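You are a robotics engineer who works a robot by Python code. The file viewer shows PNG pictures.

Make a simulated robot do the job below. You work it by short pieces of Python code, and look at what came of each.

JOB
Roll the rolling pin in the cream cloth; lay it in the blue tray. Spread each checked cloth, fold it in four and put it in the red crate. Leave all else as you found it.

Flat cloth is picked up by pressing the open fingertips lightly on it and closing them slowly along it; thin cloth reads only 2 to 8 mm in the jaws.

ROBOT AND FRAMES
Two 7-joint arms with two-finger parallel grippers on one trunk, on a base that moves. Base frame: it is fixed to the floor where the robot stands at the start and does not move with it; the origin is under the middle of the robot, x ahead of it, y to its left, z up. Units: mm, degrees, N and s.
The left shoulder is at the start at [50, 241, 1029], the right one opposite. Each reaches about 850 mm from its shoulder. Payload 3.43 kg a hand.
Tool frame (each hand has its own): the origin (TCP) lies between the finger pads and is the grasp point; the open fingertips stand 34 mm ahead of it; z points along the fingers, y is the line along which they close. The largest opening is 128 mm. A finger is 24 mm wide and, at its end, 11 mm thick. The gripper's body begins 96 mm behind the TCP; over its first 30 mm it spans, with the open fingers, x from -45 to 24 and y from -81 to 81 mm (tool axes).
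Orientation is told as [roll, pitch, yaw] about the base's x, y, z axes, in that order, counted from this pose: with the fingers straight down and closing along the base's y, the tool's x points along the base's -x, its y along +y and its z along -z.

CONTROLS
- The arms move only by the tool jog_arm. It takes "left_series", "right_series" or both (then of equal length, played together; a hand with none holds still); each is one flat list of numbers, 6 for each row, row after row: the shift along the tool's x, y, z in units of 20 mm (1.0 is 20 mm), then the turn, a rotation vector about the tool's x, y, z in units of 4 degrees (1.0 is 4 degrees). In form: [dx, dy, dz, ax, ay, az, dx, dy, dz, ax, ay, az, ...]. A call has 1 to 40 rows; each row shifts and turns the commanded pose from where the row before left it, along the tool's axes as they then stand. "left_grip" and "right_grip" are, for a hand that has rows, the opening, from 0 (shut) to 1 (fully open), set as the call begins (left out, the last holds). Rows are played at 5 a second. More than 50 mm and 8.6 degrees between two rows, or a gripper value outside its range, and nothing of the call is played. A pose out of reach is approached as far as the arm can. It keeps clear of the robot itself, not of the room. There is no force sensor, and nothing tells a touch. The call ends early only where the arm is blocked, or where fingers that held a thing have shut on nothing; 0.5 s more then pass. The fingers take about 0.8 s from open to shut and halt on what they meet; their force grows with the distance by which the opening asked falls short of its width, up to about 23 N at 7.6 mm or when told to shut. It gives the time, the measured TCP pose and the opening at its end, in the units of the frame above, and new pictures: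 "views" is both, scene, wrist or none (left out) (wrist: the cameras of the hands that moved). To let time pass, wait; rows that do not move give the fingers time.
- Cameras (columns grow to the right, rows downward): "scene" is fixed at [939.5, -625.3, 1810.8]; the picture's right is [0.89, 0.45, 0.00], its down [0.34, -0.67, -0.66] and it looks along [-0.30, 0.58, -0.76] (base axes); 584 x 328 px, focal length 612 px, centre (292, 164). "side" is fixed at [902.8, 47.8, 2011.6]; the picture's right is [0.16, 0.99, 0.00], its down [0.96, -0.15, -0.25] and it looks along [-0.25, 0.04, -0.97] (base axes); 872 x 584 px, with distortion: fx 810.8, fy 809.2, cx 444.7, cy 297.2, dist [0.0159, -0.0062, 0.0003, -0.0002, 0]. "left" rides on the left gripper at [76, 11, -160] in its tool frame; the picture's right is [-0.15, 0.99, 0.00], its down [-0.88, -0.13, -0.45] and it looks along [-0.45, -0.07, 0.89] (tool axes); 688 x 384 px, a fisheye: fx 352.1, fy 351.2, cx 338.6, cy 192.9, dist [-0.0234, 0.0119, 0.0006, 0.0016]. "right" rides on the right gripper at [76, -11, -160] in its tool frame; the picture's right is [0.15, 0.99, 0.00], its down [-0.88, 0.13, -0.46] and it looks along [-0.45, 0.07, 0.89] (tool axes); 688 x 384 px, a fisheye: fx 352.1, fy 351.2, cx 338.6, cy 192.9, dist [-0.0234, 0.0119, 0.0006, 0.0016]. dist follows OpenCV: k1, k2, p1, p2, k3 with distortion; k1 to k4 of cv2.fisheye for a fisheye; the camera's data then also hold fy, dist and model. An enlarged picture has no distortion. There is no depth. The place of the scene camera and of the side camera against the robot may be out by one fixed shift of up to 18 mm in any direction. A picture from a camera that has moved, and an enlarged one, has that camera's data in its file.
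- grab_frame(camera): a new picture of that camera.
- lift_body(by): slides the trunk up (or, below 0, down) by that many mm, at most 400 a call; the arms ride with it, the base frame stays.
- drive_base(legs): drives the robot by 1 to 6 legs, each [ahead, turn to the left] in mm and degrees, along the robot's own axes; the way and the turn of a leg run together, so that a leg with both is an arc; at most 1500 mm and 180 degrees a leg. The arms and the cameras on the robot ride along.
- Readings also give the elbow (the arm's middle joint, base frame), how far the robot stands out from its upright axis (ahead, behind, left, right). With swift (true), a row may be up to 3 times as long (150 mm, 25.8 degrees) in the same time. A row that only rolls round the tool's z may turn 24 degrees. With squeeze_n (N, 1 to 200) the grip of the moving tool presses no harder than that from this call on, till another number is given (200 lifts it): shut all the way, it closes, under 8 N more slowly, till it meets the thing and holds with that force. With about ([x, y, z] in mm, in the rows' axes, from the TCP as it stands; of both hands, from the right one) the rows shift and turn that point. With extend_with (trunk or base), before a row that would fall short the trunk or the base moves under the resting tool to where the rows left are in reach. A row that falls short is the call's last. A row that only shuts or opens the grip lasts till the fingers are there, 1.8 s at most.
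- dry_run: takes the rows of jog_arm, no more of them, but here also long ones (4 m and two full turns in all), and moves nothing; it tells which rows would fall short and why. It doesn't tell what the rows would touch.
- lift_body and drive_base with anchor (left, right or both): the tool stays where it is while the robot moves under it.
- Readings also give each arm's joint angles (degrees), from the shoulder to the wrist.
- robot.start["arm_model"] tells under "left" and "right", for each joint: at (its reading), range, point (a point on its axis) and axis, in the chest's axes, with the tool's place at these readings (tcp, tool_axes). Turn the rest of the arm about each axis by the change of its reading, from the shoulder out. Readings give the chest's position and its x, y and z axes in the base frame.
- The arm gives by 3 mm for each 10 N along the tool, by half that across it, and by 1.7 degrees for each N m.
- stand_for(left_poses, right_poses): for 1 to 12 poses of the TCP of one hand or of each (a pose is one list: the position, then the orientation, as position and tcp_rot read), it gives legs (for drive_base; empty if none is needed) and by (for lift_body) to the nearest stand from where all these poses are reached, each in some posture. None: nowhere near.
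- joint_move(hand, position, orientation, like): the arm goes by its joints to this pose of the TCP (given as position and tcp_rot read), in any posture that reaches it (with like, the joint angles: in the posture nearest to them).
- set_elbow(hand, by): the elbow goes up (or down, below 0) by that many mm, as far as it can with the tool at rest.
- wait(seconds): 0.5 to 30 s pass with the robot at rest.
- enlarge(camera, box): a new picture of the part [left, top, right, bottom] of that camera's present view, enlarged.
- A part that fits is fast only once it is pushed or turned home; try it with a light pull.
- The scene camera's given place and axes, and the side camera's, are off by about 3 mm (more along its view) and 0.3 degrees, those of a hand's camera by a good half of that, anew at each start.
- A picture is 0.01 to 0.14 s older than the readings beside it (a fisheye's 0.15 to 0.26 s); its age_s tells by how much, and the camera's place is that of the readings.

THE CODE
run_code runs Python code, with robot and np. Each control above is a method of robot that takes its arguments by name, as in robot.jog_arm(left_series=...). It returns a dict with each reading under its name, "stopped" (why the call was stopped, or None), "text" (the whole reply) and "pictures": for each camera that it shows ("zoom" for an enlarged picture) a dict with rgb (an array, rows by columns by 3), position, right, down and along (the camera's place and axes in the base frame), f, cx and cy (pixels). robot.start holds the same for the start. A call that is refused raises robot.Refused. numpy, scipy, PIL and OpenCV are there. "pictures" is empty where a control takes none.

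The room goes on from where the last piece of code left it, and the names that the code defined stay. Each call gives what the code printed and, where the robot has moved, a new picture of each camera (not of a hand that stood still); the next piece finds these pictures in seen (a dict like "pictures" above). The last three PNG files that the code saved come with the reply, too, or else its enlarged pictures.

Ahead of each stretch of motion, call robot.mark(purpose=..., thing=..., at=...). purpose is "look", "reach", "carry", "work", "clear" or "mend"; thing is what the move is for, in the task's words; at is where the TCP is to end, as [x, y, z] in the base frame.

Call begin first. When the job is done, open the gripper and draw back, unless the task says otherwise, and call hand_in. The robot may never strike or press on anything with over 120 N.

Request:
begin()

```text
The code runs in /workdir/runs/start0.
time: 0.0
left_position: [395.6, 194.1, 1002.7]
left_tcp_rot: [0.0, -0.1, 0.0]
left_gripper_width: 128.0
left_joint angles: [131.6, 43.4, -103.4, 104.2, -57.4, 98.3, -120.4]
left_elbow: [231.1, 440.0, 1184.0]
right_position: [353.8, -117.2, 969.0]
right_tcp_rot: [0.0, 0.0, 0.0]
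right_gripper_width: 128.0
right_joint angles: [119.2, 35.5, -89.1, 112.5, -61.0, 97.0, -101.0]
right_elbow: [280.0, -405.0, 1159.0]
trunk travel left (down, up): [-201.0, 200.0]
robot x, y, heading: [-5.2, -1.0, -0.3]
stands out: [440.0, 280.0, 510.0, 460.0]
chest position: [-0.0, -0.0, 1029.4]
chest axes: [[1.0, 0.0, 0.0], [0.0, 1.0, 0.0], [0.0, 0.0, 1.0]]
at 0 s; pictures: scene, right, left, side
```

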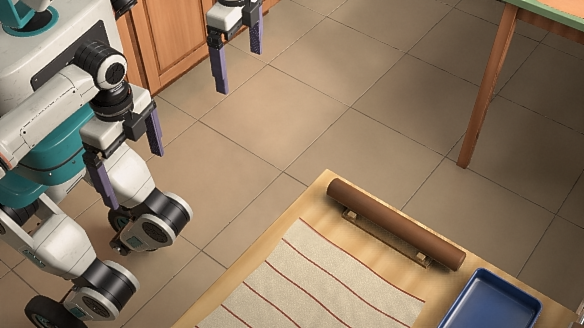

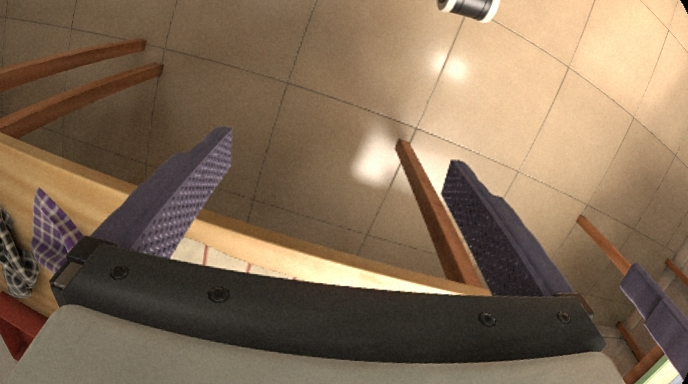

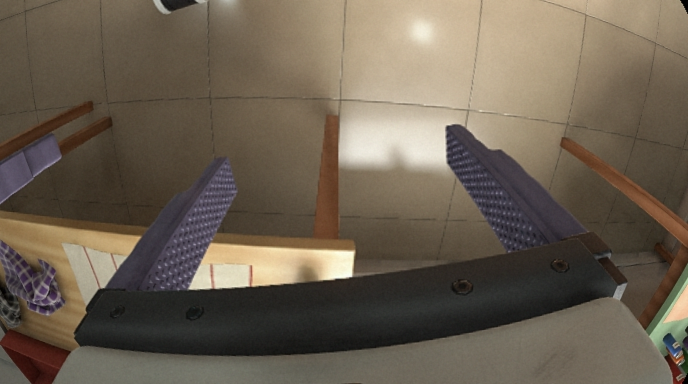

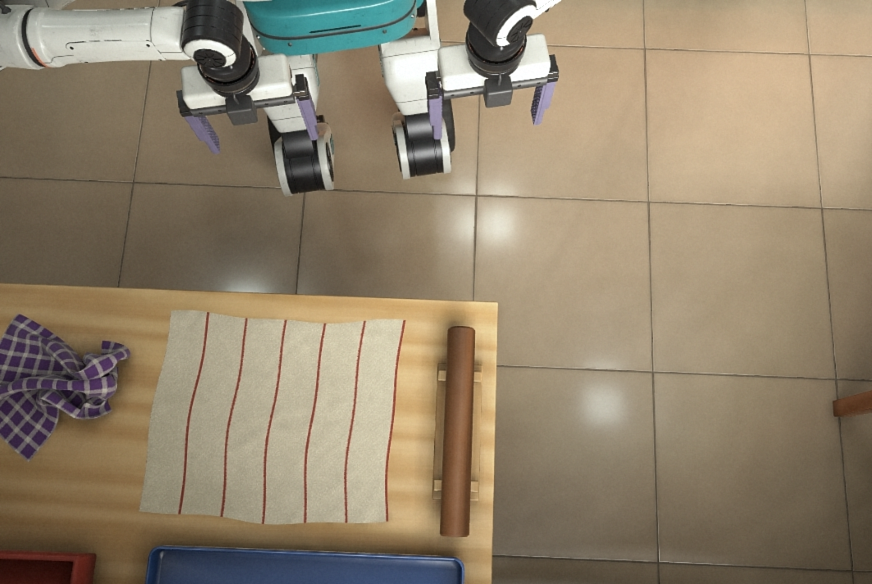

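```python
import os, json
print(os.getcwd(), os.listdir('.'))
s=robot.start
for k,v in s.items():
    if k=='pictures':
        for c,p in v.items():
            print(c,{kk:(vv if kk!='rgb' else vv.shape) for kk,vv in p.items()})
    else: print(k, v)
print([m for m in dir(robot) if not m.startswith('_')])
```

```text
/workdir/runs/start0 ['now.json', '.link', '.new', '.mark', '.shown', 'printed.txt', 'pics']
stopped None
text time: 0.0
left_position: [395.6, 194.1, 1002.7]
left_tcp_rot: [0.0, -0.1, 0.0]
left_gripper_width: 128.0
left_joint angles: [131.6, 43.4, -103.4, 104.2, -57.4, 98.3, -120.4]
left_elbow: [231.1, 440.0, 1184.0]
right_position: [353.8, -117.2, 969.0]
right_tcp_rot: [0.0, 0.0, 0.0]
right_gripper_width: 128.0
right_joint angles: [119.2, 35.5, -89.1, 112.5, -61.0, 97.0, -101.0]
right_elbow: [280.0, -405.0, 1159.0]
trunk travel left (down, up): [-201.0, 200.0]
robot x, y, heading: [-5.2, -1.0, -0.3]
stands out: [440.0, 280.0, 510.0, 460.0]
chest position: [-0.0, -0.0, 1029.4]
chest axes: [[1.0, 0.0, 0.0], [0.0, 1.0, 0.0], [0.0, 0.0, 1.0]]
time 0.0
left_position [395.6, 194.1, 1002.7]
left_tcp_rot [0.0, -0.1, 0.0]
left_gripper_width 128.0
left_joint angles [131.6, 43.4, -103.4, 104.2, -57.4, 98.3, -120.4]
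left_elbow [231.1, 440.0, 1184.0]
right_position [353.8, -117.2, 969.0]
right_tcp_rot [0.0, 0.0, 0.0]
right_gripper_width 128.0
right_joint angles [119.2, 35.5, -89.1, 112.5, -61.0, 97.0, -101.0]
right_elbow [280.0, -405.0, 1159.0]
trunk travel left (down, up) [-201.0, 200.0]
robot x, y, heading [-5.2, -1.0, -0.3]
stands out [440.0, 280.0, 510.0, 460.0]
chest position [-0.0, -0.0, 1029.4]
chest axes [[1.0, 0.0, 0.0], [0.0, 1.0, 0.0], [0.0, 0.0, 1.0]]
scene {'position': array([ 939.5, -625.3, 1810.8]), 'right': array([0.8916, 0.4528, 0.    ]), 'down': array([ 0.342 , -0.6733, -0.6555]), 'along': array([-0.2969,  0.5845, -0.7552]), 'f': 612.1, 'cx': 292.0, 'cy': 164.0, 'age_s': 0.125, 'rgb': (328, 584, 3)}
right {'position': array([ 278. , -127.8, 1128.7]), 'right': array([-1.453e-01,  9.894e-01,  1.000e-04]), 'down': array([0.8812, 0.1294, 0.4547]), 'along': array([ 0.4499,  0.0662, -0.8906]), 'f': 352.1, 'cx': 338.6, 'cy': 192.9, 'fy': 351.2, 'dist': array([-0.0234,  0.0119,  0.0006,  0.0016]), 'model': 'fisheye', 'age_s': 0.173, 'rgb': (384, 688, 3)}
left {'position': array([ 319.3,  204.9, 1161.9]), 'right': array([ 1.470e-01,  9.891e-01, -3.000e-04]), 'down': array([ 0.8805, -0.1307,  0.4557]), 'along': array([ 0.4508, -0.0673, -0.8901]), 'f': 352.1, 'cx': 338.6, 'cy': 192.9, 'fy': 351.2, 'dist': array([-0.0234,  0.0119,  0.0006,  0.0016]), 'model': 'fisheye', 'age_s': 0.226, 'rgb': (384, 688, 3)}
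side {'position': array([ 902.8,   47.8, 2011.6]), 'right': array([0.1595, 0.9872, 0.    ]), 'down': array([ 0.9558, -0.1544, -0.25  ]), 'along': array([-0.2468,  0.0399, -0.9682]), 'f': 810.8, 'cx': 444.7, 'cy': 297.2, 'fy': 809.2, 'dist': array([ 0.0159, -0.0062,  0.0003, -0.0002,  0.    ]), 'model': 'radial', 'age_s': 0.066, 'rgb': (584, 872, 3)}
arm_model {'left': {'at': [131.65, 43.42, -103.39, 104.15, -57.37, 98.33, -120.44], 'range': [[-66.0, 170.0], [-23.0, 147.0], [-147.0, 147.0], [2.0, 144.0], [-164.0, 164.0], [-115.0, 115.0], [-172.0, 172.0]], 'point': [[50.0, 176.7, 0.0], [50.0, 241.1, 0.0], [100.5, 305.1, 44.9], [231.3, 440.1, 155.0], [293.1, 368.1, 179.7], [395.3, 194.0, 209.3], [395.4, 194.1, 154.3]], 'axis': [[0.0, -1.0, 0.0], [-0.6645, 0.0, 0.7472], [-0.5427, -0.6874, -0.4826], [0.5276, 0.1681, -0.8327], [-0.501, 0.8532, -0.1451], [0.8622, 0.5065, 0.001], [-0.001, -0.0004, 1.0]], 'slides': [False, False, False, False, False, False, False], 'tcp': [395.6, 194.1, -26.7], 'tool_axes': [[-1.0, 0.0001, -0.001], [0.0001, 1.0, 0.0004], [0.001, 0.0004, -1.0]]}, 'right': {'at': [119.24, 35.55, -89.1, 112.54, -60.98, 97.0, -100.96], 'range': [[-66.0, 170.0], [-23.0, 147.0], [-147.0, 147.0], [2.0, 144.0], [-164.0, 164.0], [-115.0, 115.0], [-172.0, 172.0]], 'point': [[50.0, -176.8, 0.0], [50.0, -241.2, 0.0], [116.0, -295.2, 37.0], [280.1, -405.1, 129.2], [315.2, -316.1, 150.6], [353.8, -117.3, 175.5], [353.8, -117.3, 120.5]], 'axis': [[0.0, -1.0, 0.0], [0.4885, 0.0, -0.8725], [0.7099, -0.5814, 0.3975], [-0.4964, -0.0127, 0.868], [0.1892, 0.9743, 0.1225], [-0.9817, 0.1906, 0.0002], [-0.0001, 0.0006, -1.0]], 'slides': [False, False, False, False, False, False, False], 'tcp': [353.8, -117.2, -60.5], 'tool_axes': [[-1.0, 0.0006, 0.0001], [0.0006, 1.0, 0.0006], [-0.0001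, 0.0006, -1.0]]}}
['Refused', 'start']
at 0 s; pictures: none, as the robot has not moved
```

```python
lib = r'''
import numpy as np, cv2
from PIL import Image
from scipy.spatial.transform import Rotation as Rot
R0=np.array([[-1,0,0],[0,1,0],[0,0,-1.]])
def rpy2R(r): return Rot.from_euler('xyz',r,degrees=True).as_matrix()@R0
def R2rpy(R): return Rot.from_matrix(R@R0.T).as_euler('xyz',degrees=True)
def camR(p):
    M=np.array([p['right'],p['down'],p['along']],float).T
    u,_,vt=np.linalg.svd(M); return u@vt
def Kof(p): return np.array([[p['f'],0,p['cx']],[0,p.get('fy',p['f']),p['cy']],[0,0,1.]])
def ray(p,uv):
    uv=np.array(uv,float).reshape(-1,1,2); K=Kof(p); m=p.get('model')
    if m=='fisheye':
        xy=(uv[:,0]-K[:2,2])/np.array([K[0,0],K[1,1]]); td=np.linalg.norm(xy,axis=1)+1e-12; k=p['dist']; th=td.copy()
        for _ in range(12):
            t2=th*th; th=th-(th*(1+k[0]*t2+k[1]*t2**2+k[2]*t2**3+k[3]*t2**4)-td)/(1+3*k[0]*t2+5*k[1]*t2**2+7*k[2]*t2**3+9*k[3]*t2**4)
        d=np.c_[xy/td[:,None]*np.sin(th)[:,None],np.cos(th)]
    else:
        if m=='radial': n=cv2.undistortPoints(uv,K,np.array(p['dist'],float))[:,0]
        else: n=(uv[:,0]-K[:2,2])/np.array([K[0,0],K[1,1]])
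        d=np.c_[n,np.ones(len(n))]
    d=d@camR(p).T
    return d/np.linalg.norm(d,axis=1,keepdims=True)
def onz(p,uv,z):
    d=ray(p,uv); o=np.array(p['position'],float)
    r=o+d*((z-o[2])/d[:,2])[:,None]
    return r if np.ndim(uv)>1 else r[0]
def proj(p,P):
    one=np.ndim(P)==1
    P=np.array(P,float).reshape(-1,3); c=(P-np.array(p['position']))@camR(p); K=Kof(p); m=p.get('model')
    if m=='fisheye':
        r=np.hypot(c[:,0],c[:,1])+1e-12; th=np.arctan2(r,c[:,2]); k=p['dist']; t2=th*th
        td=th*(1+k[0]*t2+k[1]*t2**2+k[2]*t2**3+k[3]*t2**4); n=c[:,:2]/r[:,None]*td[:,None]
    else:
        n=c[:,:2]/c[:,2:3]
        if m=='radial':
            k1,k2,p1,p2,k3=p['dist']; x,y=n.T; r2=x*x+y*y; g=1+k1*r2+k2*r2**2+k3*r2**3
            n=np.c_[x*g+2*p1*x*y+p2*(r2+2*x*x), y*g+p1*(r2+2*y*y)+2*p2*x*y]
        n[c[:,2]<=0]=-1e4
    uv=n*np.array([K[0,0],K[1,1]])+K[:2,2]
    return uv[0] if one else uv
def tri(obs):
    A=np.zeros((3,3)); b=np.zeros(3); L=[]
    for p,uv in obs:
        d=ray(p,uv)[0]; o=np.array(p['position'],float); M=np.eye(3)-np.outer(d,d); A+=M; b+=M@o; L.append((o,M))
    X=np.linalg.solve(A,b)
    return X,[round(float(np.linalg.norm(M@(X-o))),1) for o,M in L]
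def save(a,name,s=1):
    if isinstance(a,dict): a=a['rgb']
    a=np.ascontiguousarray(a)
    if s!=1: a=cv2.resize(a,None,fx=s,fy=s,interpolation=cv2.INTER_CUBIC)
    Image.fromarray(a).save(name)
def ortho(p,z,x0,x1,y0,y1,s=1.5,grid=50):
    # top view: picture right=+y, down=+x
    xs=np.arange(x0,x1,1/s); ys=np.arange(y0,y1,1/s)
    X,Y=np.meshgrid(xs,ys,indexing='ij')
    uv=proj(p,np.c_[X.ravel(),Y.ravel(),np.full(X.size,z)]).astype(np.float32)
    im=cv2.remap(np.ascontiguousarray(p['rgb']),uv[:,0].reshape(X.shape),uv[:,1].reshape(X.shape),cv2.INTER_CUBIC)
    if grid:
        ov=im.copy()
        for x in range(int(np.ceil(x0/grid))*grid,int(x1),grid):
            r=int(round((x-x0)*s)); cv2.line(ov,(0,r),(im.shape[1],r),(0,255,255),1)
        for y in range(int(np.ceil(y0/grid))*grid,int(y1),grid):
            c=int(round((y-y0)*s)); cv2.line(ov,(c,0),(c,im.shape[0]),(0,255,255),1)
        im=cv2.addWeighted(ov,0.3,im,0.7,0)
        for x in range(int(np.ceil(x0/grid))*grid,int(x1),grid):
            cv2.putText(im,str(x),(2,int((x-x0)*s)-2),0,0.4,(255,255,0),1)
        for y in range(int(np.ceil(y0/grid))*grid,int(y1),grid):
            cv2.putText(im,str(y),(int((y-y0)*s)+1,11),0,0.4,(255,255,0),1)
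    return im
np.set_printoptions(precision=1,suppress=True)
'''
open('lib.py','w').write(lib); exec(lib)
P0=robot.start['pictures']
a=robot.enlarge(camera='scene',box=[170,150,584,328]); 
print(a.keys(), {k:(v if k!='rgb' else v.shape) for k,v in a['pictures']['zoom'].items()})
Zscene=a['pictures']['zoom']; save(Zscene,'a.png')
a=robot.enlarge(camera='side',box=[0,270,520,584]); Zside=a['pictures']['zoom']; save(Zside,'b.png')
a=robot.enlarge(camera='left',box=[0,190,200,384]); ZL=a['pictures']['zoom']; save(ZL,'c.png')
print(Zside['rgb'].shape,ZL['rgb'].shape)
```

```text
dict_keys(['stopped', 'text', '1.41 times; it has an f, cx and cy of its own', 'pictures']) {'position': array([ 939.5, -625.3, 1810.8]), 'right': array([0.9, 0.5, 0. ]), 'down': array([ 0.3, -0.7, -0.7]), 'along': array([-0.3,  0.6, -0.8]), 'f': 863.4, 'cx': 172.1, 'cy': 96.7, 'age_s': 0.125, 'rgb': (328, 584, 3)}
(583, 872, 3) (688, 688, 3)
at 0 s; pictures: a.png, b.png, c.png
```

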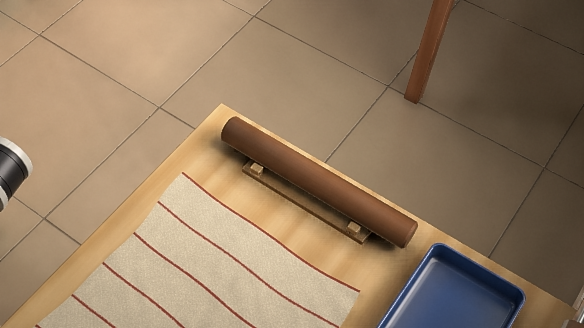

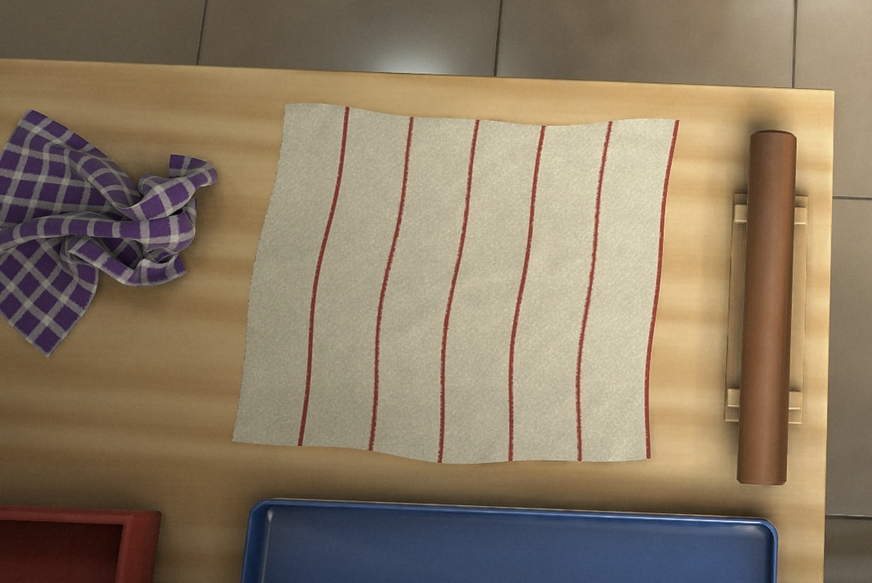

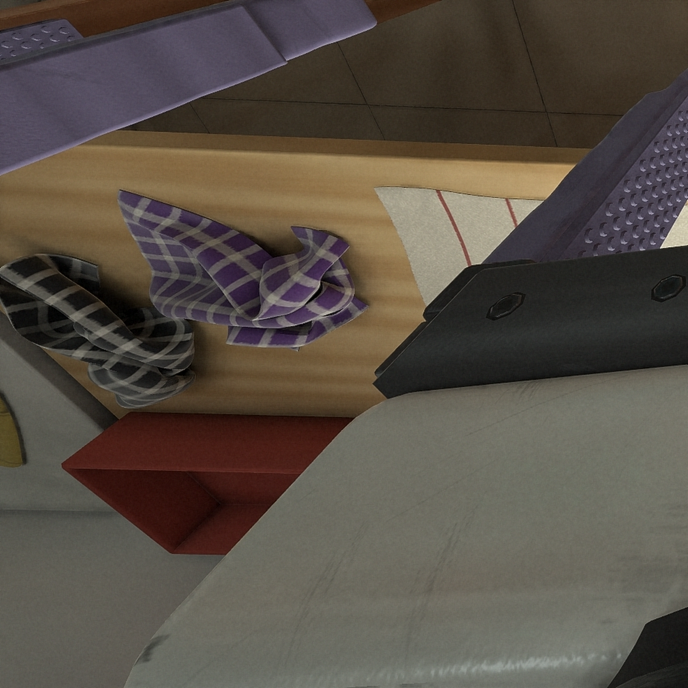

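```python
a=robot.enlarge(camera='right',box=[0,120,200,384]); ZR=a['pictures']['zoom']; save(ZR,'a.png')
a=robot.enlarge(camera='left',box=[0,210,110,384]); ZL2=a['pictures']['zoom']; save(ZL2,'b.png')
X,e=tri([(Zscene,(221,103)),(Zside,(835,90)),(P0['left'],(354,250))]); print('table corner',X,e)
X,e=tri([(Zscene,(221,103)),(Zside,(835,90))]); print('table corner',X,e)
print('cloth c1',tri([(Zscene,(182,172)),(Zside,(679,120)),(P0['left'],(252,265))]))
print('cloth c1',tri([(Zscene,(182,172)),(Zside,(679,120))]))
print('cloth c2',tri([(Zscene,(360,291)),(Zside,(650,458))]))
print('cloth c0',tri([(ZL,(374,187)),(Zside,(286,103))]))
print('purple c',tri([(ZL,(119,190)),(Zside,(32,110))]))
```

```text
table corner [607.8 185.  780.6] [8.3, 5.7, 5.9]
table corner [615.8 177.4 802.8] [0.3, 0.3]
cloth c1 (array([613.4,  38. , 782.7]), [7.6, 6.1, 5.4])
cloth c1 (array([621.1,  32.6, 804.1]), [0.2, 0.2])
cloth c2 (array([910.1, -35.1, 808.3]), [0.7, 0.7])
cloth c0 (array([ 540.4, -326.2,  776.7]), [0.4, 0.4])
purple c (array([ 508.6, -560. ,  778.2]), [1.0, 1.0])
at 0 s; pictures: a.png, b.png
```

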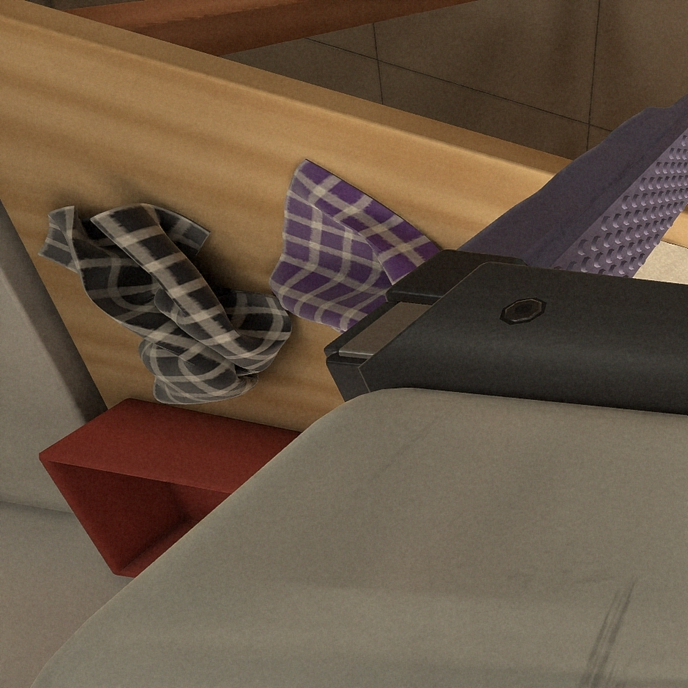

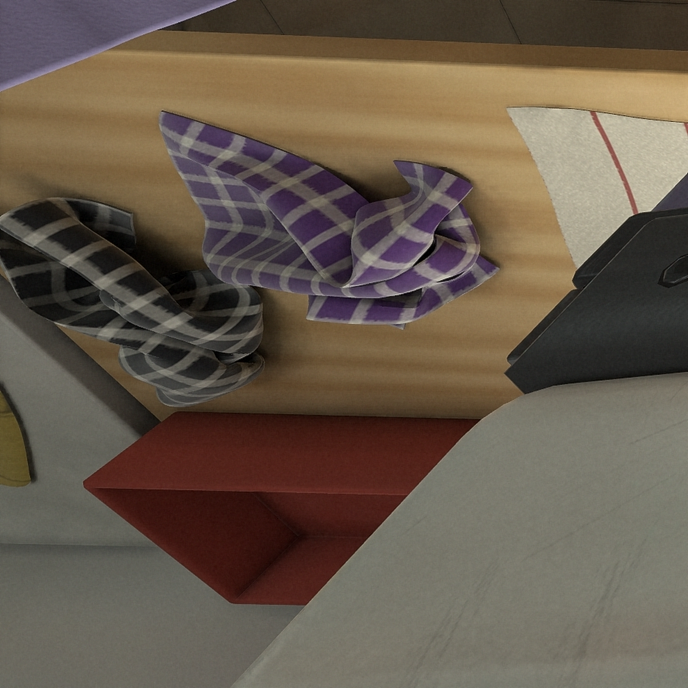

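```python
def zoom(cam,box,name=None):
    p=robot.enlarge(camera=cam,box=box)['pictures']['zoom']
    if name: save(p,name)
    return p
ZL3=zoom('left',[190,200,370,320],'a.png')
ZS2=zoom('side',[160,20,580,200],'b.png')
ZC2=zoom('scene',[60,0,290,230],'c.png')
print(ZL3['rgb'].shape,ZS2['rgb'].shape,ZC2['rgb'].shape)
```

```text
(688, 688, 3) (583, 872, 3) (328, 584, 3)
at 0 s; pictures: a.png, b.png, c.png
```

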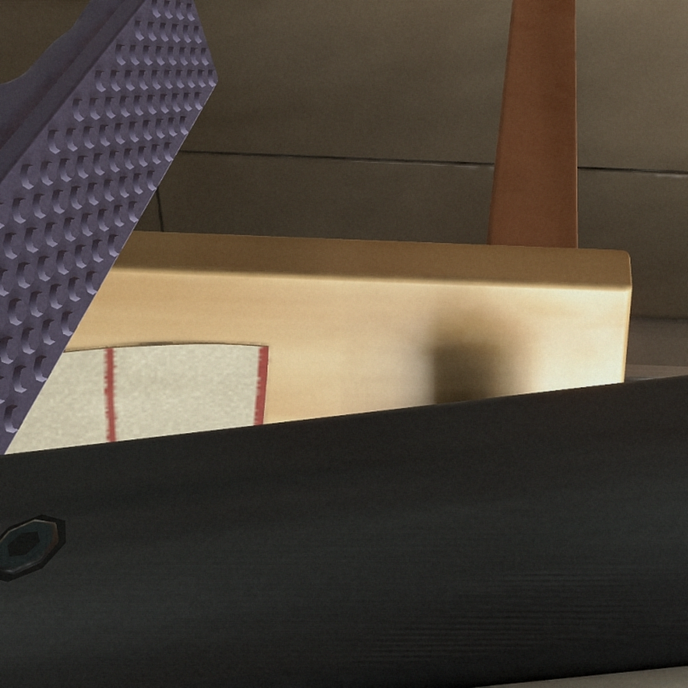

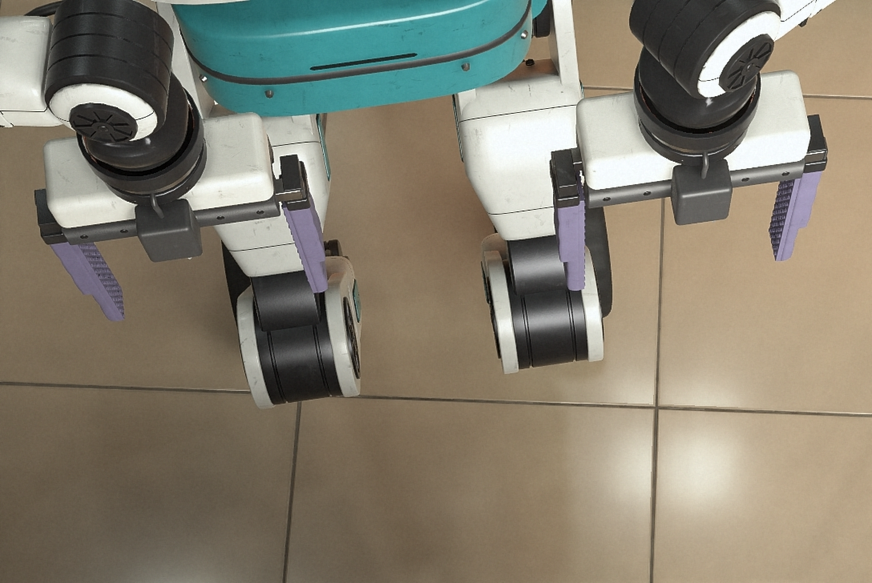

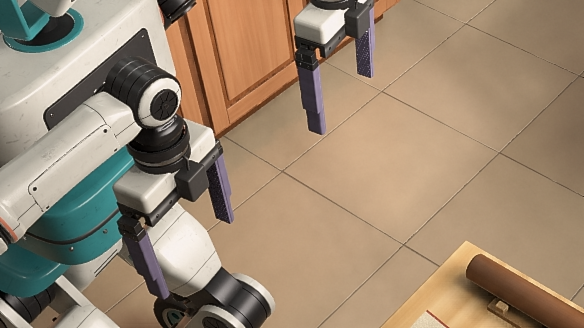

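```python
tips=[((407.6,124.6,968.7),(576,290),(324,134)),((407.6,263.6,968.7),(783,260),(372,78)),((365.8,-47.7,935),(320,292),(231,222)),((365.8,-186.7,935),(116,320),(165,298))]
for X,a,b in tips:
    Y,e=tri([(ZS2,a),(ZC2,b)]); print(Y-np.array(X),e, proj(ZS2,X)-a, proj(ZC2,X)-b)
# hand-to-hand
print('purple c',tri([(ZL2,(161,111)),(ZR,(305,159))]))
print('crate top c',tri([(ZL2,(83,485)),(ZR,(39,457))]))
print('crate bot c',tri([(ZL2,(176,412)),(ZR,(129,398))]))
print('crate far top c',tri([(ZL2,(232,602)),(ZR,(116,574))]))
print('black c',tri([(ZL2,(135,213)),(ZR,(210,232))]))
from scipy.optimize import least_squares
def adj(p,dt,dr):
    q=dict(p); R=Rot.from_rotvec(np.radians(dr)).as_matrix()@camR(p)
    q['position']=np.array(p['position'])+dt; q['right'],q['down'],q['along']=R.T; return q
def mk(x):
    return (lambda p:adj(p,x[0:3]+x[3:6],x[6:9])),(lambda p:adj(p,x[0:3]+x[9:12],x[12:15])),(lambda p:adj(p,x[16:19],x[19:22])),(lambda p:adj(p,x[22:25],x[25:28]))
def res(x):
    S,C,L,Rr=mk(x); zt=x[15]; r=[]
    for X,a,b in tips:
        r+=list((proj(S(ZS2),X)-a)/2); r+=list((proj(C(ZC2),X)-b)/1.5)
    pts=[([(C(Zscene),(221,103)),(S(Zside),(835,90)),(L(ZL3),(631,288))],0),
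         ([(C(Zscene),(182,172)),(S(Zside),(679,120)),(L(ZL3),(269,347))],2),
         ([(C(Zscene),(158,201)),(S(Zside),(610,122)),(L(ZL3),(110,348))],2),
         ([(C(Zscene),(360,291)),(S(Zside),(650,458))],2),
         ([(L(ZL),(374,187)),(S(Zside),(286,103))],2),
         ([(L(ZL),(438,190)),(S(Zside),(347,107))],2),
         ([(L(ZL2),(161,111)),(Rr(ZR),(305,159)),(S(Zside),(32,110))],4)]
    for obs,dz in pts:
        X=np.mean([onz(p,uv,zt+dz) for p,uv in obs],0)
        for p,uv in obs: r+=list((proj(p,X)-uv)/1.5)
    # floor points
    for obs in [[(S(ZS2),(657,407)),(C(ZC2),(381,91))]]:
        pass
    r+=list(x[0:3]/12)+list(x[3:6]/2.5)+list(x[6:9]/0.25)+list(x[9:12]/2.5)+list(x[12:15]/0.25)+list(x[16:19]/1.3)+list(x[19:22]/0.15)+list(x[22:25]/1.3)+list(x[25:28]/0.15)
    return np.array(r)
x0=np.zeros(28); x0[15]=780
o=least_squares(res,x0); np.set_printoptions(precision=2); print(o.x, o.cost); print(o.fun); np.set_printoptions(precision=1)
print('sd',np.sqrt(np.diag(np.linalg.inv(o.jac.T@o.jac))))
CAL=o.x.copy(); S_,C_,L_,R_=mk(CAL)
```

```text
[11.5 -8.3 20.1] [0.3, 0.3] [ 9.9 -3.7] [-3.   4.4]
[10.6 -7.9 17.5] [0.1, 0.1] [ 5.7 -3.8] [-3.3  4.1]
[10.  -6.3 18.8] [0.0, 0.0] [11.5 -2.5] [-1.2  3.7]
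[ 8.7 -6.6 18.1] [0.6, 0.6] [15.8 -1.1] [0.4 2.2]
purple c (array([ 501.8, -535.9,  791.2]), [0.3, 0.3])
crate top c (array([ 799.4, -800.1,  848.1]), [0.2, 0.2])
crate bot c (array([ 797.1, -799.4,  790.6]), [0.4, 0.4])
crate far top c (array([ 994.1, -836.9,  848. ]), [0.1, 0.1])
black c (array([ 582.6, -637.3,  788.7]), [0.3, 0.3])
[ -6.     6.14 -12.8   -0.03   0.95   0.23   0.05   0.06   0.07  -0.23
  -0.68  -0.79  -0.15   0.11  -0.01 780.39   1.43   0.01  -0.46   0.16
  -0.12   0.12   0.41   0.36  -0.16   0.04  -0.02   0.06] 8.03281051790889
[ 0.25 -0.07 -0.28 -0.02 -0.55 -0.16 -0.21 -0.6  -0.29  0.33  0.33  0.28
  0.58  1.1   0.93 -0.11 -0.04 -0.05 -0.02  0.   -0.09  0.23  0.15 -0.07
  0.1  -0.09 -0.82 -0.07 -0.37  0.39  0.7  -0.26  0.63  0.53 -0.24  0.39
  0.8  -0.02  0.15 -0.42 -0.43  0.51  0.01 -0.13 -0.09  0.16  0.64  0.36
  0.43  0.48 -0.4  -0.68 -0.5   0.51 -1.07 -0.01  0.38  0.09  0.22  0.25
  0.28 -0.09 -0.27 -0.31 -0.58  0.44 -0.05  1.1   0.01 -0.36  1.09 -0.8
  0.78  0.32  0.28 -0.12  0.29 -0.16  0.39]
sd [3.8 3.5 3.8 2.4 2.3 2.2 0.2 0.2 0.1 2.4 2.3 2.3 0.2 0.2 0.2 1.7 1.1 1.
 1.1 0.1 0.1 0.1 1.2 1.2 1.2 0.1 0.1 0.1]
at 0 s; pictures: none, as the robot has not moved
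```

```python
ZT=782
save(ortho(S_(P0['side']),ZT,450,1100,-650,250,s=1.3),'a.png')
save(ortho(C_(P0['scene']),ZT,500,1300,-350,250,s=1.2),'b.png')
save(ortho(R_(P0['right']),ZT,350,1100,-1150,-300,s=1.1),'c.png')
S=S_(Zside);C=C_(Zscene)
print('pin near',tri([(S,(773,131)),(C,(233,118))]))
print('pin far',tri([(S,(762,485)),(C,(415,224))]))
for n,uv in dict(c00=(286,103),c01=(679,120),c11=(650,458),c10=(232,441),tabc=(835,90),tab0=(0,59),tabf=(824,580)).items(): print(n,onz(S,uv,ZT))
```

```text
pin near (array([650. , 120.5, 840.9]), [2.3, 2.3])
pin far (array([936.9,  63.2, 842.3]), [0.4, 0.4])
c00 [ 538.4 -313.3  782. ]
c01 [611.2  40.4 782. ]
c11 [902.2 -27.8 782. ]
c10 [ 831.1 -381.7  782. ]
tabc [605.9 186.2 782. ]
tab0 [ 454.7 -571.3  782. ]
tabf [1023.4  102.8  782. ]
at 0 s; pictures: a.png, b.png, c.png
```

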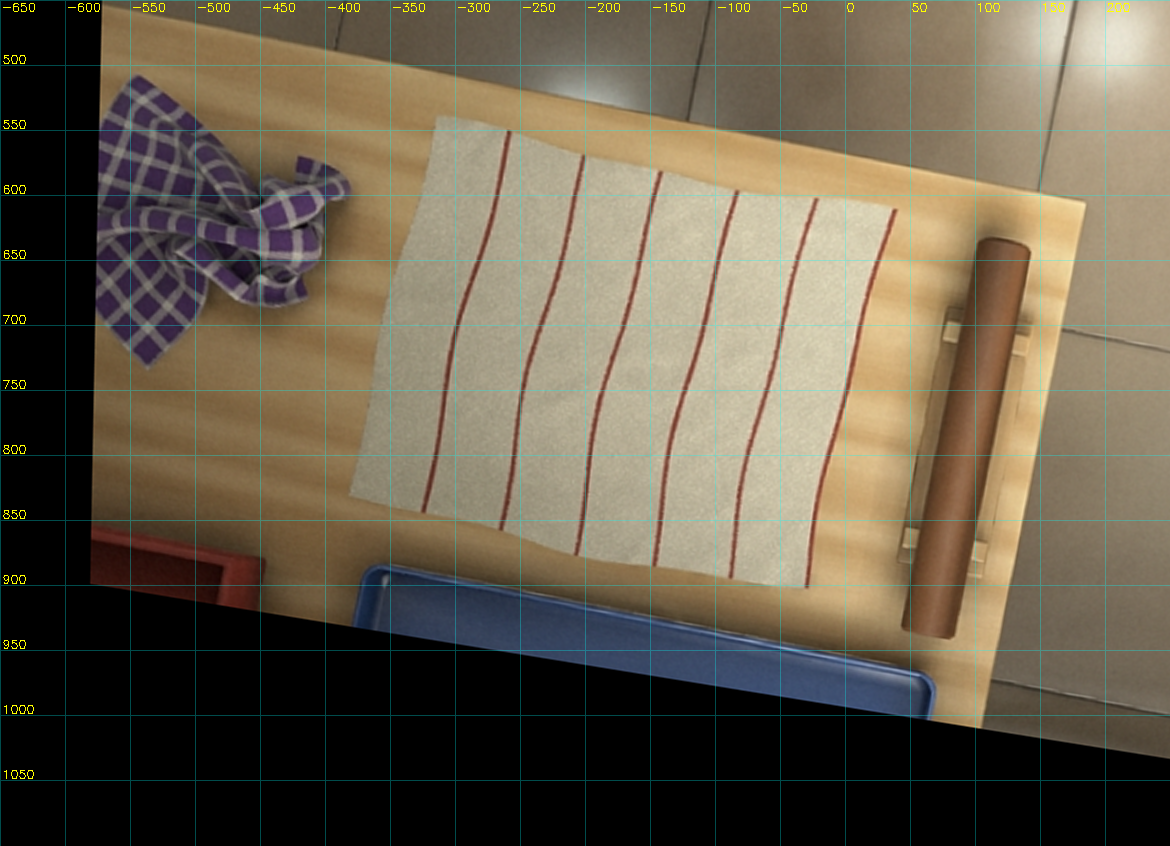

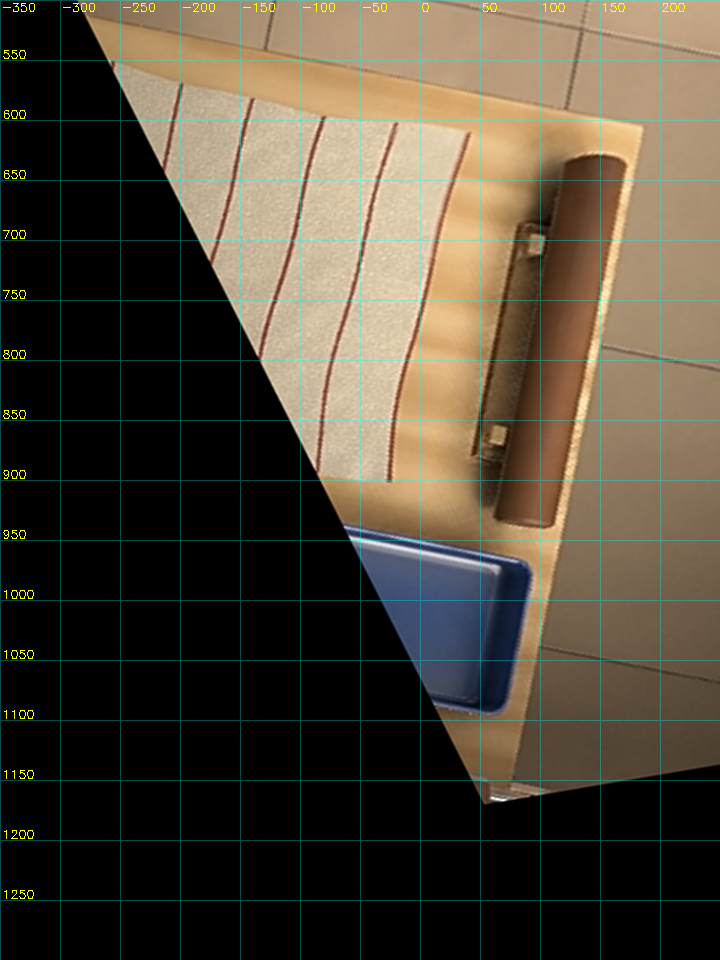

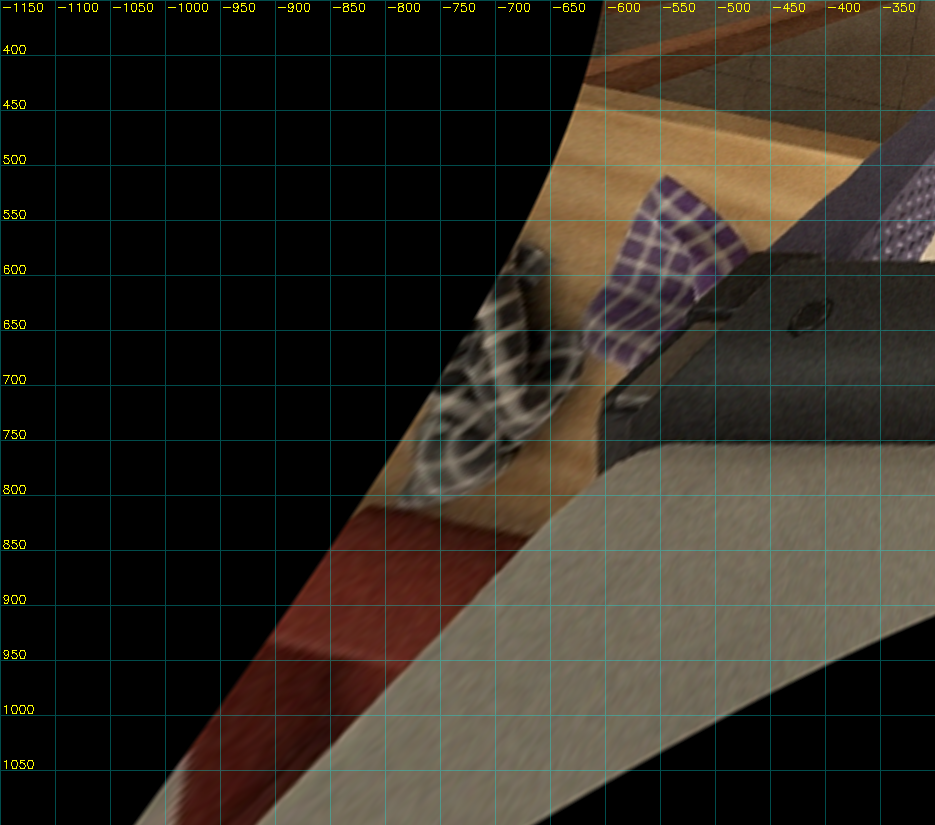

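```python
PSI=-11.3; O=np.array([605.9,186.2,0]); RT=Rot.from_euler('z',PSI,degrees=True).as_matrix()
def T2B(p): return np.array(p,float)@RT.T+O
def B2T(p): return (np.array(p,float)-O)@RT
ZC3=zoom('scene',[0,60,220,328],'a.png')
ZS3=zoom('side',[220,0,480,200],'b.png')
ZC4=zoom('scene',[400,220,584,328],'c.png')
for n,uv in dict(c00=(286,103),c01=(679,120),c11=(650,458),c10=(232,441)).items(): print(n,B2T(onz(S,uv,ZT)))
print(B2T([650,120.5,841]),B2T([936.9,63.2,842]))
print('crate',B2T([799.4,-800.1,848]),B2T([994,-837,848]),B2T(onz(S,(160,512),845)))
print('tray',B2T(onz(S,(250,499),810)),B2T(onz(S,(777,519),810)))
```

```text
c00 [  31.7 -503.   782. ]
c01 [  33.8 -142.   782. ]
c11 [ 332.5 -151.8  782. ]
c10 [ 332.1 -512.7  782. ]
[ 56.1 -55.8 841. ] [348.7 -55.8 842. ]
crate [ 383.  -929.3  848. ] [ 581.1 -927.3  848. ] [ 388.4 -540.6  845. ]
tray [ 377.6 -481.4  810. ] [376.7 -41.8 810. ]
at 0 s; pictures: a.png, b.png, c.png
```

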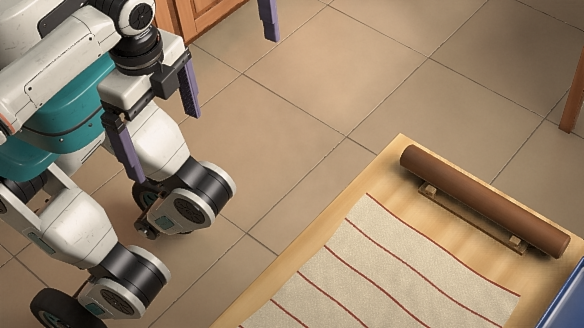

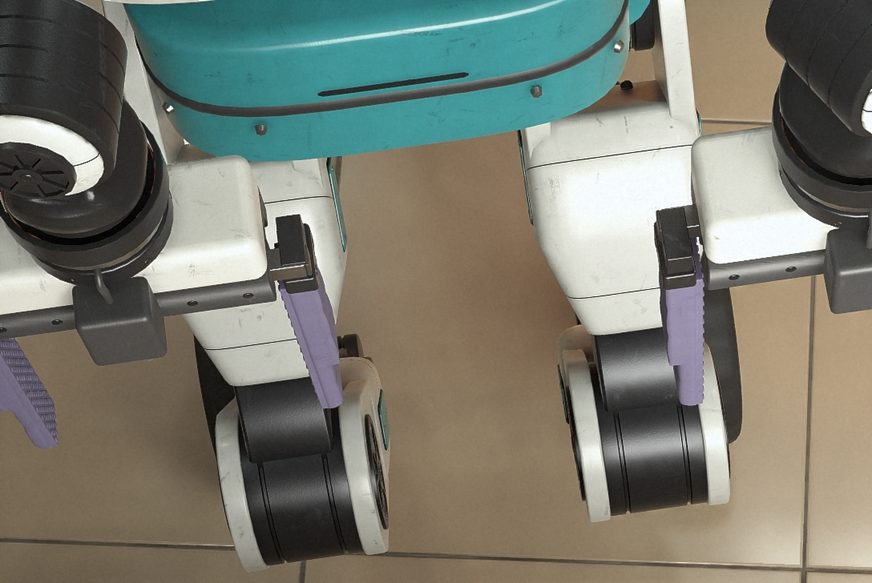

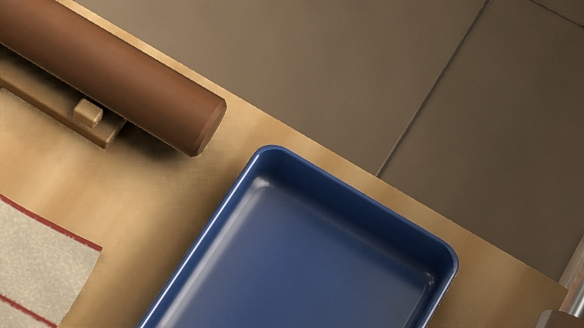

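```python
print('screw',tri([(S_(ZS3),(261,129)),(C_(ZC3),(58,153))]))
print('slot',tri([(S_(ZS3),(393,83)),(C_(ZC3),(85,118))]))
print('knee R',tri([(S_(ZS3),(305,530)),(C_(ZC3),(143,268))]))
print('knee L',tri([(S_(ZS3),(650,480)),(C_(ZC3),(215,185))]))
for z in (600,650,700,750,800): print(z,onz(S_(ZS3),(390,148),z))
for z in (300,350,400,450): print(z,onz(S_(ZS3),(305,562),z))
print('tray corner rim',tri([(C_(ZC4),(268,146)),(S,(772,522))]))
for z in (805,815): print([B2T(onz(C_(ZC4),uv,z)) for uv in [(266,142),(463,256),(138,328)]])
print('table far corner',B2T(onz(C_(ZC4),(568,291),ZT)))
lib2=r'''
AM=robot.start['arm_model']
def fk(h,q,full=False):
    m=AM[h]; R=np.eye(3); t=np.zeros(3); pts=[]; axs=[]
    for i in range(7):
        a=np.array(m['axis'][i]); a=a/np.linalg.norm(a); p=np.array(m['point'][i])
        pts.append(R@p+t); axs.append(R@a)
        Ri=Rot.from_rotvec(a*np.radians(q[i]-m['at'][i])).as_matrix()
        t=t+R@(p-Ri@p); R=R@Ri
    P=R@np.array(m['tcp'])+t; Rt=R@np.array(m['tool_axes']).T
    return (P,Rt,np.array(pts),np.array(axs)) if full else (P,Rt)
def ik(h,P,R,q0,iters=60,margin=3):
    rg=np.array(AM[h]['range']); q=np.array(q0,float); mid=rg.mean(1); half=(rg[:,1]-rg[:,0])/2
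    for it in range(iters):
        p,Rt,pts,axs=fk(h,q,True)
        e=np.r_[P-p,Rot.from_matrix(R@Rt.T).as_rotvec()*200]
        J=np.vstack([np.cross(axs,p-pts).T,axs.T*200])
        Ji=J.T@np.linalg.inv(J@J.T+np.eye(6)*25)
        dq=Ji@e
        g=-((q-mid)/half)**7*0.05
        dq=dq+(np.eye(7)-Ji@J)@g*(it<iters-8)
        dq=np.degrees(dq); dq*=min(1,15/(np.abs(dq).max()+1e-9))
        q=np.clip(q+dq,rg[:,0]+margin,rg[:,1]-margin)
    p,Rt=fk(h,q)
    return q,np.linalg.norm(P-p),np.degrees(np.linalg.norm(Rot.from_matrix(R@Rt.T).as_rotvec()))
def Rz(a): return Rot.from_euler('z',a,degrees=True).as_matrix()
def Ry(a): return Rot.from_euler('y',a,degrees=True).as_matrix()
def Rx(a): return Rot.from_euler('x',a,degrees=True).as_matrix()
'''
open('lib2.py','w').write(lib2); exec(lib2)
# poses in the table frame, for a stand (u0,v0), chest height zc
def test(h,pT,RTt,stand,q0=None):
    u0,v0,zc=stand
    q0=AM[h]['at'] if q0 is None else q0
    q,e,er=ik(h,np.array(pT,float)-[u0,v0,zc],RTt,q0)
    pts=fk(h,q,True)[2]
    return q,round(e,1),round(er,1),pts[3]+[u0,v0,zc]
for stand in [(-230,-430,1029),(-230,-430,1130)]:
    print(stand)
    for n,h,p,R in [('pin','left',(202,-56,835),R0),('pinplace+','left',(150,-327,825),Rz(90)@R0),('pinplace-','left',(150,-327,825),Rz(-90)@R0),
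        ('edgeL','left',(40,-230,816),Rz(-90)@R0),('edgeR','right',(40,-420,816),Rz(90)@R0),('edgeL0','left',(40,-230,816),R0),('edgeR0','right',(40,-420,816),R0),
        ('railL','left',(150,-230,850),Ry(-65)@R0),('railR','right',(150,-420,850),Ry(-65)@R0),
        ('railL flip','left',(150,-230,845),Ry(-75)@Rz(180)@R0),('railR flip','right',(150,-420,845),Ry(-75)@Rz(180)@R0),
        ('railL flip far','left',(390,-230,835),Ry(-75)@Rz(180)@R0),('railR flip far','right',(390,-420,835),Ry(-75)@Rz(180)@R0),
        ('tray','left',(440,-265,830),Rz(-90)@R0),('trayt','left',(440,-265,830),Ry(-15)@Rz(-90)@R0),('crate','right',(480,-650,830),Ry(-20)@R0)]:
        print(n,*test(h,p,R,stand))
```

```text
screw (array([ 51.5, -92.7, 714.1]), [11.1, 11.1])
slot (array([ 42.3,  -7.4, 723.3]), [8.0, 8.0])
knee R (array([ 206.9, -125.1,  467.5]), [13.2, 13.2])
knee L (array([207.9, 119.8, 456. ]), [8.2, 8.2])
600 [ 18.  -19.3 600. ]
650 [ 49.4 -16.6 650. ]
700 [ 80.8 -14.  700. ]
750 [112.2 -11.3 750. ]
800 [143.6  -8.7 800. ]
300 [ 173.3 -144.   300. ]
350 [ 194.5 -138.1  350. ]
400 [ 215.8 -132.3  400. ]
450 [ 237.1 -126.4  450. ]
tray corner rim (array([969.9,  66.9, 814.4]), [1.4, 1.4])
[array([378.4, -36.9, 805. ]), array([505.2, -35.9, 805. ]), array([ 377.5, -194. ,  805. ])]
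[array([379.4, -43.9, 815. ]), array([505. , -42.9, 815. ]), array([ 378.6, -199.3,  815. ])]
table far corner [564.2  -3.3 782. ]
(-230, -430, 1029)
pin [ 110.3   69.3 -107.2  104.1  -82.7   90.1 -146.2] 0.0 0.0 [ -58.4   94.3 1067.7]
pinplace+ [ 117.5   29.7 -114.4  115.6  -72.    71.6  -12.2] 0.0 0.0 [  70.7  -51.  1149.9]
pinplace- [  88.9   33.4  -82.7  115.6  -87.9   96.4 -169. ] 0.0 18.8 [  89.6  -34.5 1026.5]
edgeL [  89.    59.1  -82.8  141.   -85.    94.2 -169. ] 16.5 18.9 [  -3.7   66.8 1028.6]
edgeR [  99.5   10.4  -92.7  121.1  -82.5   84.3 -159.8] 0.0 0.0 [ 124.4 -707.3 1079.1]
edgeL0 [ 113.6   57.9 -108.5  141.   -81.3   81.1  -96.2] 20.0 3.4 [ -11.8   63.6 1095.5]
edgeR0 [108.8   9.3 -99.9 121.1 -77.1  75.  -71.5] 0.0 0.0 [ 113.7 -702.  1125.5]
railL [ 121.9   39.5 -144.   141.  -161.    99.7  -43. ] 142.7 25.8 [  38.    -0.7 1145.4]
railR [ 120.6  -16.1 -119.5  131.4 -126.4   99.   -26.8] 0.0 0.0 [  77.2 -568.6 1169.7]
railL flip [ 126.2   -8.1 -144.   141.  -157.2  111.8 -169. ] 164.0 33.2 [  76.  -244.4 1196. ]
railR flip [ 111.9  -20.  -125.   129.3 -134.6  112.   156.7] 4.5 1.1 [  89.4 -549.7 1124.8]
railL flip far [ 136.    -1.5 -144.   124.2 -161.    58.3 -169. ] 229.3 39.3 [  46.7 -208.9 1240.5]
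railR flip far [ 100.7    0.8 -127.2   94.2 -159.8   78.2  125.7] 0.0 0.0 [ 127.  -659.3 1074.7]
tray [  94.     1.3  -93.8   16.4  -84.6   92.  -169. ] 13.5 85.9 [ 129.7 -201.6 1049.3]
trayt [  96.7   17.8  -98.4   52.6  -89.7   76.4 -169. ] 0.1 65.7 [ 119.4 -112.7 1061. ]
crate [  94.5   19.6  -95.9   44.3  -92.5   71.8 -154.1] 0.0 0.0 [ 118.  -756.3 1050.2]
(-230, -430, 1130)
pin [  96.7   68.7 -109.1  103.6  -90.6   77.  -145.5] 0.0 0.0 [ -50.2   93.2 1138.7]
pinplace+ [ 102.8   28.3 -117.7  114.4  -88.2   65.9   -7. ] 0.0 0.0 [  96.4  -57.5 1183.1]
pinplace- [  98.6   30.  -113.   114.4  -90.8   70.  -169. ] 0.0 18.0 [  95.7  -49.8 1163.9]
edgeL [ 121.4   40.2 -144.   141.  -101.4   51.2 -169. ] 12.0 7.3 [  37.     2.3 1243.3]
edgeR [  92.2    7.8 -107.2  119.3  -96.5   74.2 -157.9] 0.0 0.0 [ 129.7 -694.4 1136. ]
edgeL0 [  93.8   55.9 -114.8  141.  -106.    75.1  -92.3] 6.0 0.9 [   8.9   57.6 1134.2]
edgeR0 [  94.4    7.1 -108.9  119.3  -95.3   71.8  -67.7] 0.0 0.0 [ 129.5 -690.7 1147.4]
railL [ 102.9   10.  -144.   141.  -161.   107.6  -16.3] 70.3 14.5 [ 123.2 -146.7 1182.9]
railR [  97.6  -18.9 -133.   122.1 -142.8  106.3  -25.6] 0.0 0.0 [ 107.8 -557.1 1154.9]
railL flip [ 100.9  -16.2 -144.   141.  -159.1  112.  -169. ] 168.8 30.2 [ 112.2 -286.6 1169.8]
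railR flip [  90.4  -20.  -139.4  117.4 -149.2  112.   156.9] 20.0 4.4 [ 106.9 -552.9 1116.9]
railL flip far [ 116.    -1.1 -144.   112.6 -161.    67.2 -169. ] 207.6 44.4 [ 105.5 -206.6 1251.1]
railR flip far [  92.6   -9.5 -142.3   82.7 -161.    74.9  140.1] 1.1 0.3 [ 124.1 -607.7 1127.9]
tray [  85.     3.2  -96.    20.2  -84.8   82.1 -169. ] 17.1 84.1 [ 129.2 -191.3 1100.8]
trayt [  88.9   16.4 -105.    50.7  -90.1   65.2 -169. ] 0.1 64.7 [ 122.6 -119.7 1119.2]
crate [  85.    18.1  -97.8   41.3  -94.9   62.1 -153.9] 0.0 0.0 [ 119.5 -748.4 1101.1]
at 0 s; pictures: none, as the robot has not moved
```

```python
Cs=C_(P0['scene'])
print('cabinet',[B2T(onz(Cs,uv,0)) for uv in [(152,95),(200,62),(278,3)]])
print('robot',B2T([-5.2,-1,0]))
Rr=R_(P0['right']); Ll=L_(P0['left'])
print('legs',[B2T(onz(Rr,uv,0)) for uv in [(144,45),(162,68),(402,141)]])
print('table right edge',[B2T(onz(R_(ZR),uv,ZT)) for uv in [(0,200),(60,320),(108,408)]])
print('black',[B2T(onz(R_(ZR),uv,ZT+3)) for uv in [(40,252),(74,206),(210,232),(290,320),(160,402),(256,385)]])
def chain(h,poses,stand,q0=None,verbose=True):
    q=np.array(AM[h]['at'] if q0 is None else q0,float); u0,v0,zc=stand; off=np.array([u0,v0,zc]); p,R=fk(h,q); out=[]
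    for n,pT,RR in poses:
        P=np.array(pT,float)-off; rv=Rot.from_matrix(R.T@RR).as_rotvec()
        for s in np.linspace(0,1,9)[1:]:
            q,e,er=ik(h,p+(P-p)*s,R@Rot.from_rotvec(rv*s).as_matrix(),q,iters=20)
        p,R=P,RR
        if verbose: print(h,n,q,round(e,1),round(er,1),'elbow',fk(h,q,True)[2][3]+off)
    return q
for stand in [(-330,-450,1029),(-380,-430,1029)]:
    print(stand)
    chain('left',[('pin',(202,-56,835),R0),('place',(160,-322,820),Rz(90)@R0),('edge',(48,-212,816),R0),('over',(200,-212,830),R0),('rail0',(140,-227,850),Ry(-62)@R0),('rail1',(290,-227,820),Ry(-62)@R0),('rail2',(370,-227,830),Ry(-62)@R0),('up',(300,-300,900),R0),('grasp',(320,-322,825),Ry(-15)@Rz(90)@R0)],stand)
    chain('right',[('edge',(48,-432,816),R0),('over',(200,-432,830),R0),('rail0',(140,-417,850),Ry(-62)@R0),('rail1',(290,-417,820),Ry(-62)@R0),('rail2',(370,-417,830),Ry(-62)@R0)],stand)
save(zoom('right',[520,150,688,384]),'a.png'); save(zoom('left',[0,280,70,384]),'b.png')
```

```text
cabinet [array([-1205.3,   429.9,     0. ]), array([-1195.2,   716.6,     0. ]), array([-1205.2,  1290.8,     0. ])]
robot [-562.6 -303.3    0. ]
legs [array([  -32.7, -1005.3,     0. ]), array([  32. , -912.6,    0. ]), array([ 22.8, -40. ,   0. ])]
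table right edge [array([ 168. , -965.9,  782. ]), array([ 299.1, -967. ,  782. ]), array([ 419.9, -964.3,  782. ])]
black [array([ 212.6, -950.5,  785. ]), array([ 151.4, -909. ,  785. ]), array([ 143.6, -815.5,  785. ]), array([ 226.2, -771.6,  785. ]), array([ 387. , -908.9,  785. ]), array([ 328.8, -816.3,  785. ])]
(-330, -450, 1029)
left pin [ 105.2   53.6 -106.3   75.3  -80.3   88.4 -159.7] 0.0 0.0 elbow [ -86.3   29.4 1075.7]
left place [ 103.4   29.3 -103.6   91.3  -78.4   82.9  -30.1] 0.0 0.0 elbow [  -6.7  -74.  1089. ]
left edge [ 103.5   58.7 -101.   122.5  -83.8   86.7 -117.1] 0.0 0.0 elbow [-106.2   45.8 1066.8]
left over [ 100.8   40.2  -99.7   83.6  -81.5   88.2 -137.4] 0.0 0.0 elbow [ -34.4  -23.7 1072.3]
left rail0 [  91.3   64.  -110.2  141.  -161.    78.4  -83.1] 38.8 9.1 elbow [-127.    61.4 1025.4]
left rail1 [  90.    50.3 -108.8  111.9 -161.    58.2  -86.1] 12.3 3.5 elbow [ -67.4   17.5 1022.7]
left rail2 [  87.8   42.3 -102.8   92.5 -157.4   48.9  -95.4] 0.0 0.0 elbow [ -37.9  -14.7 1015.1]
left up [ 102.3    7.1  -96.8   32.5  -79.    97.5 -154.6] 0.0 0.0 elbow [  23.4 -190.2 1092.9]
left grasp [  98.1   16.5 -101.4   58.8  -88.8   75.2  -47.2] 0.0 0.0 elbow [  20.3 -139.6 1067.9]
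right edge [ 106.3    9.9 -102.7  101.1  -75.8   77.6  -92.2] 0.0 0.0 elbow [  17.5 -725.1 1111.6]
right over [ 100.5    0.9 -100.8   60.6  -75.6   86.  -121.8] 0.0 0.0 elbow [  25.8 -676.5 1081.9]
right rail0 [ 112.7   -4.9 -119.2  117.  -135.4   89.6  -47.4] 0.0 0.0 elbow [   7.4 -647.4 1138.5]
right rail1 [ 102.4   -1.  -122.9   88.7 -143.8   69.   -64.1] 0.0 0.0 elbow [  24.8 -668.9 1084.8]
right rail2 [  96.9   -2.5 -118.9   68.3 -142.3   58.   -77.9] 0.0 0.0 elbow [  27.8 -660.  1056.6]
(-380, -430, 1029)
left pin [ 101.9   42.4 -104.9   59.3  -79.    88.7 -164.4] 0.0 0.0 elbow [ -92.2    5.9 1073.9]
left place [ 101.5   20.7 -103.5   75.   -77.1   83.9  -37.7] 0.0 0.0 elbow [ -38.2  -97.6 1083.6]
left edge [ 102.4   50.1 -101.   110.8  -83.1   85.9 -120.3] 0.0 0.0 elbow [-120.4   36.4 1071. ]
left over [  99.    29.9  -99.4   66.6  -80.9   88.7 -144. ] 0.0 0.0 elbow [ -54.3  -51.6 1069.6]
left rail0 [  93.1   55.6 -109.4  134.6 -161.    75.1  -82.8] 15.1 3.8 elbow [-139.3   56.3 1032.7]
left rail1 [  90.4   41.9 -108.5   99.5 -160.8   53.8  -87.4] 0.0 0.0 elbow [ -86.6    4.  1024.4]
left rail2 [  89.5   32.5 -105.7   77.5 -152.5   42.9  -97. ] 0.0 0.0 elbow [ -58.4  -38.4 1020.9]
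left up [ 100.3   -7.4  -95.5    5.   -81.6   97.7 -167.4] 30.5 1.9 elbow [ -29.7 -248.7 1081.5]
left grasp [ 94.   -0.6 -97.8  25.  -87.8  76.8 -64. ] 0.0 0.0 elbow [ -20.8 -211.7 1048. ]
right edge [ 104.5   12.2 -103.1   93.3  -76.2   79.6 -101.8] 0.0 0.0 elbow [ -31.6 -717.6 1101.7]
right over [  98.    -3.6 -100.2   42.7  -76.7   88.7 -134.6] 0.0 0.0 elbow [ -24.3 -632.1 1068.4]
right rail0 [ 108.9    2.9 -119.3  112.8 -141.5   84.7  -55.7] 0.0 0.0 elbow [ -33.  -669.4 1120.2]
right rail1 [  99.2    1.7 -121.5   79.8 -145.2   61.8  -71. ] 0.0 0.0 elbow [ -22.  -663.3 1068.5]
right rail2 [  93.3   -3.4 -117.4   54.6 -140.2   49.3  -86.8] 0.0 0.0 elbow [ -21.6 -634.8 1037.7]
at 0 s; pictures: a.png, b.png
```

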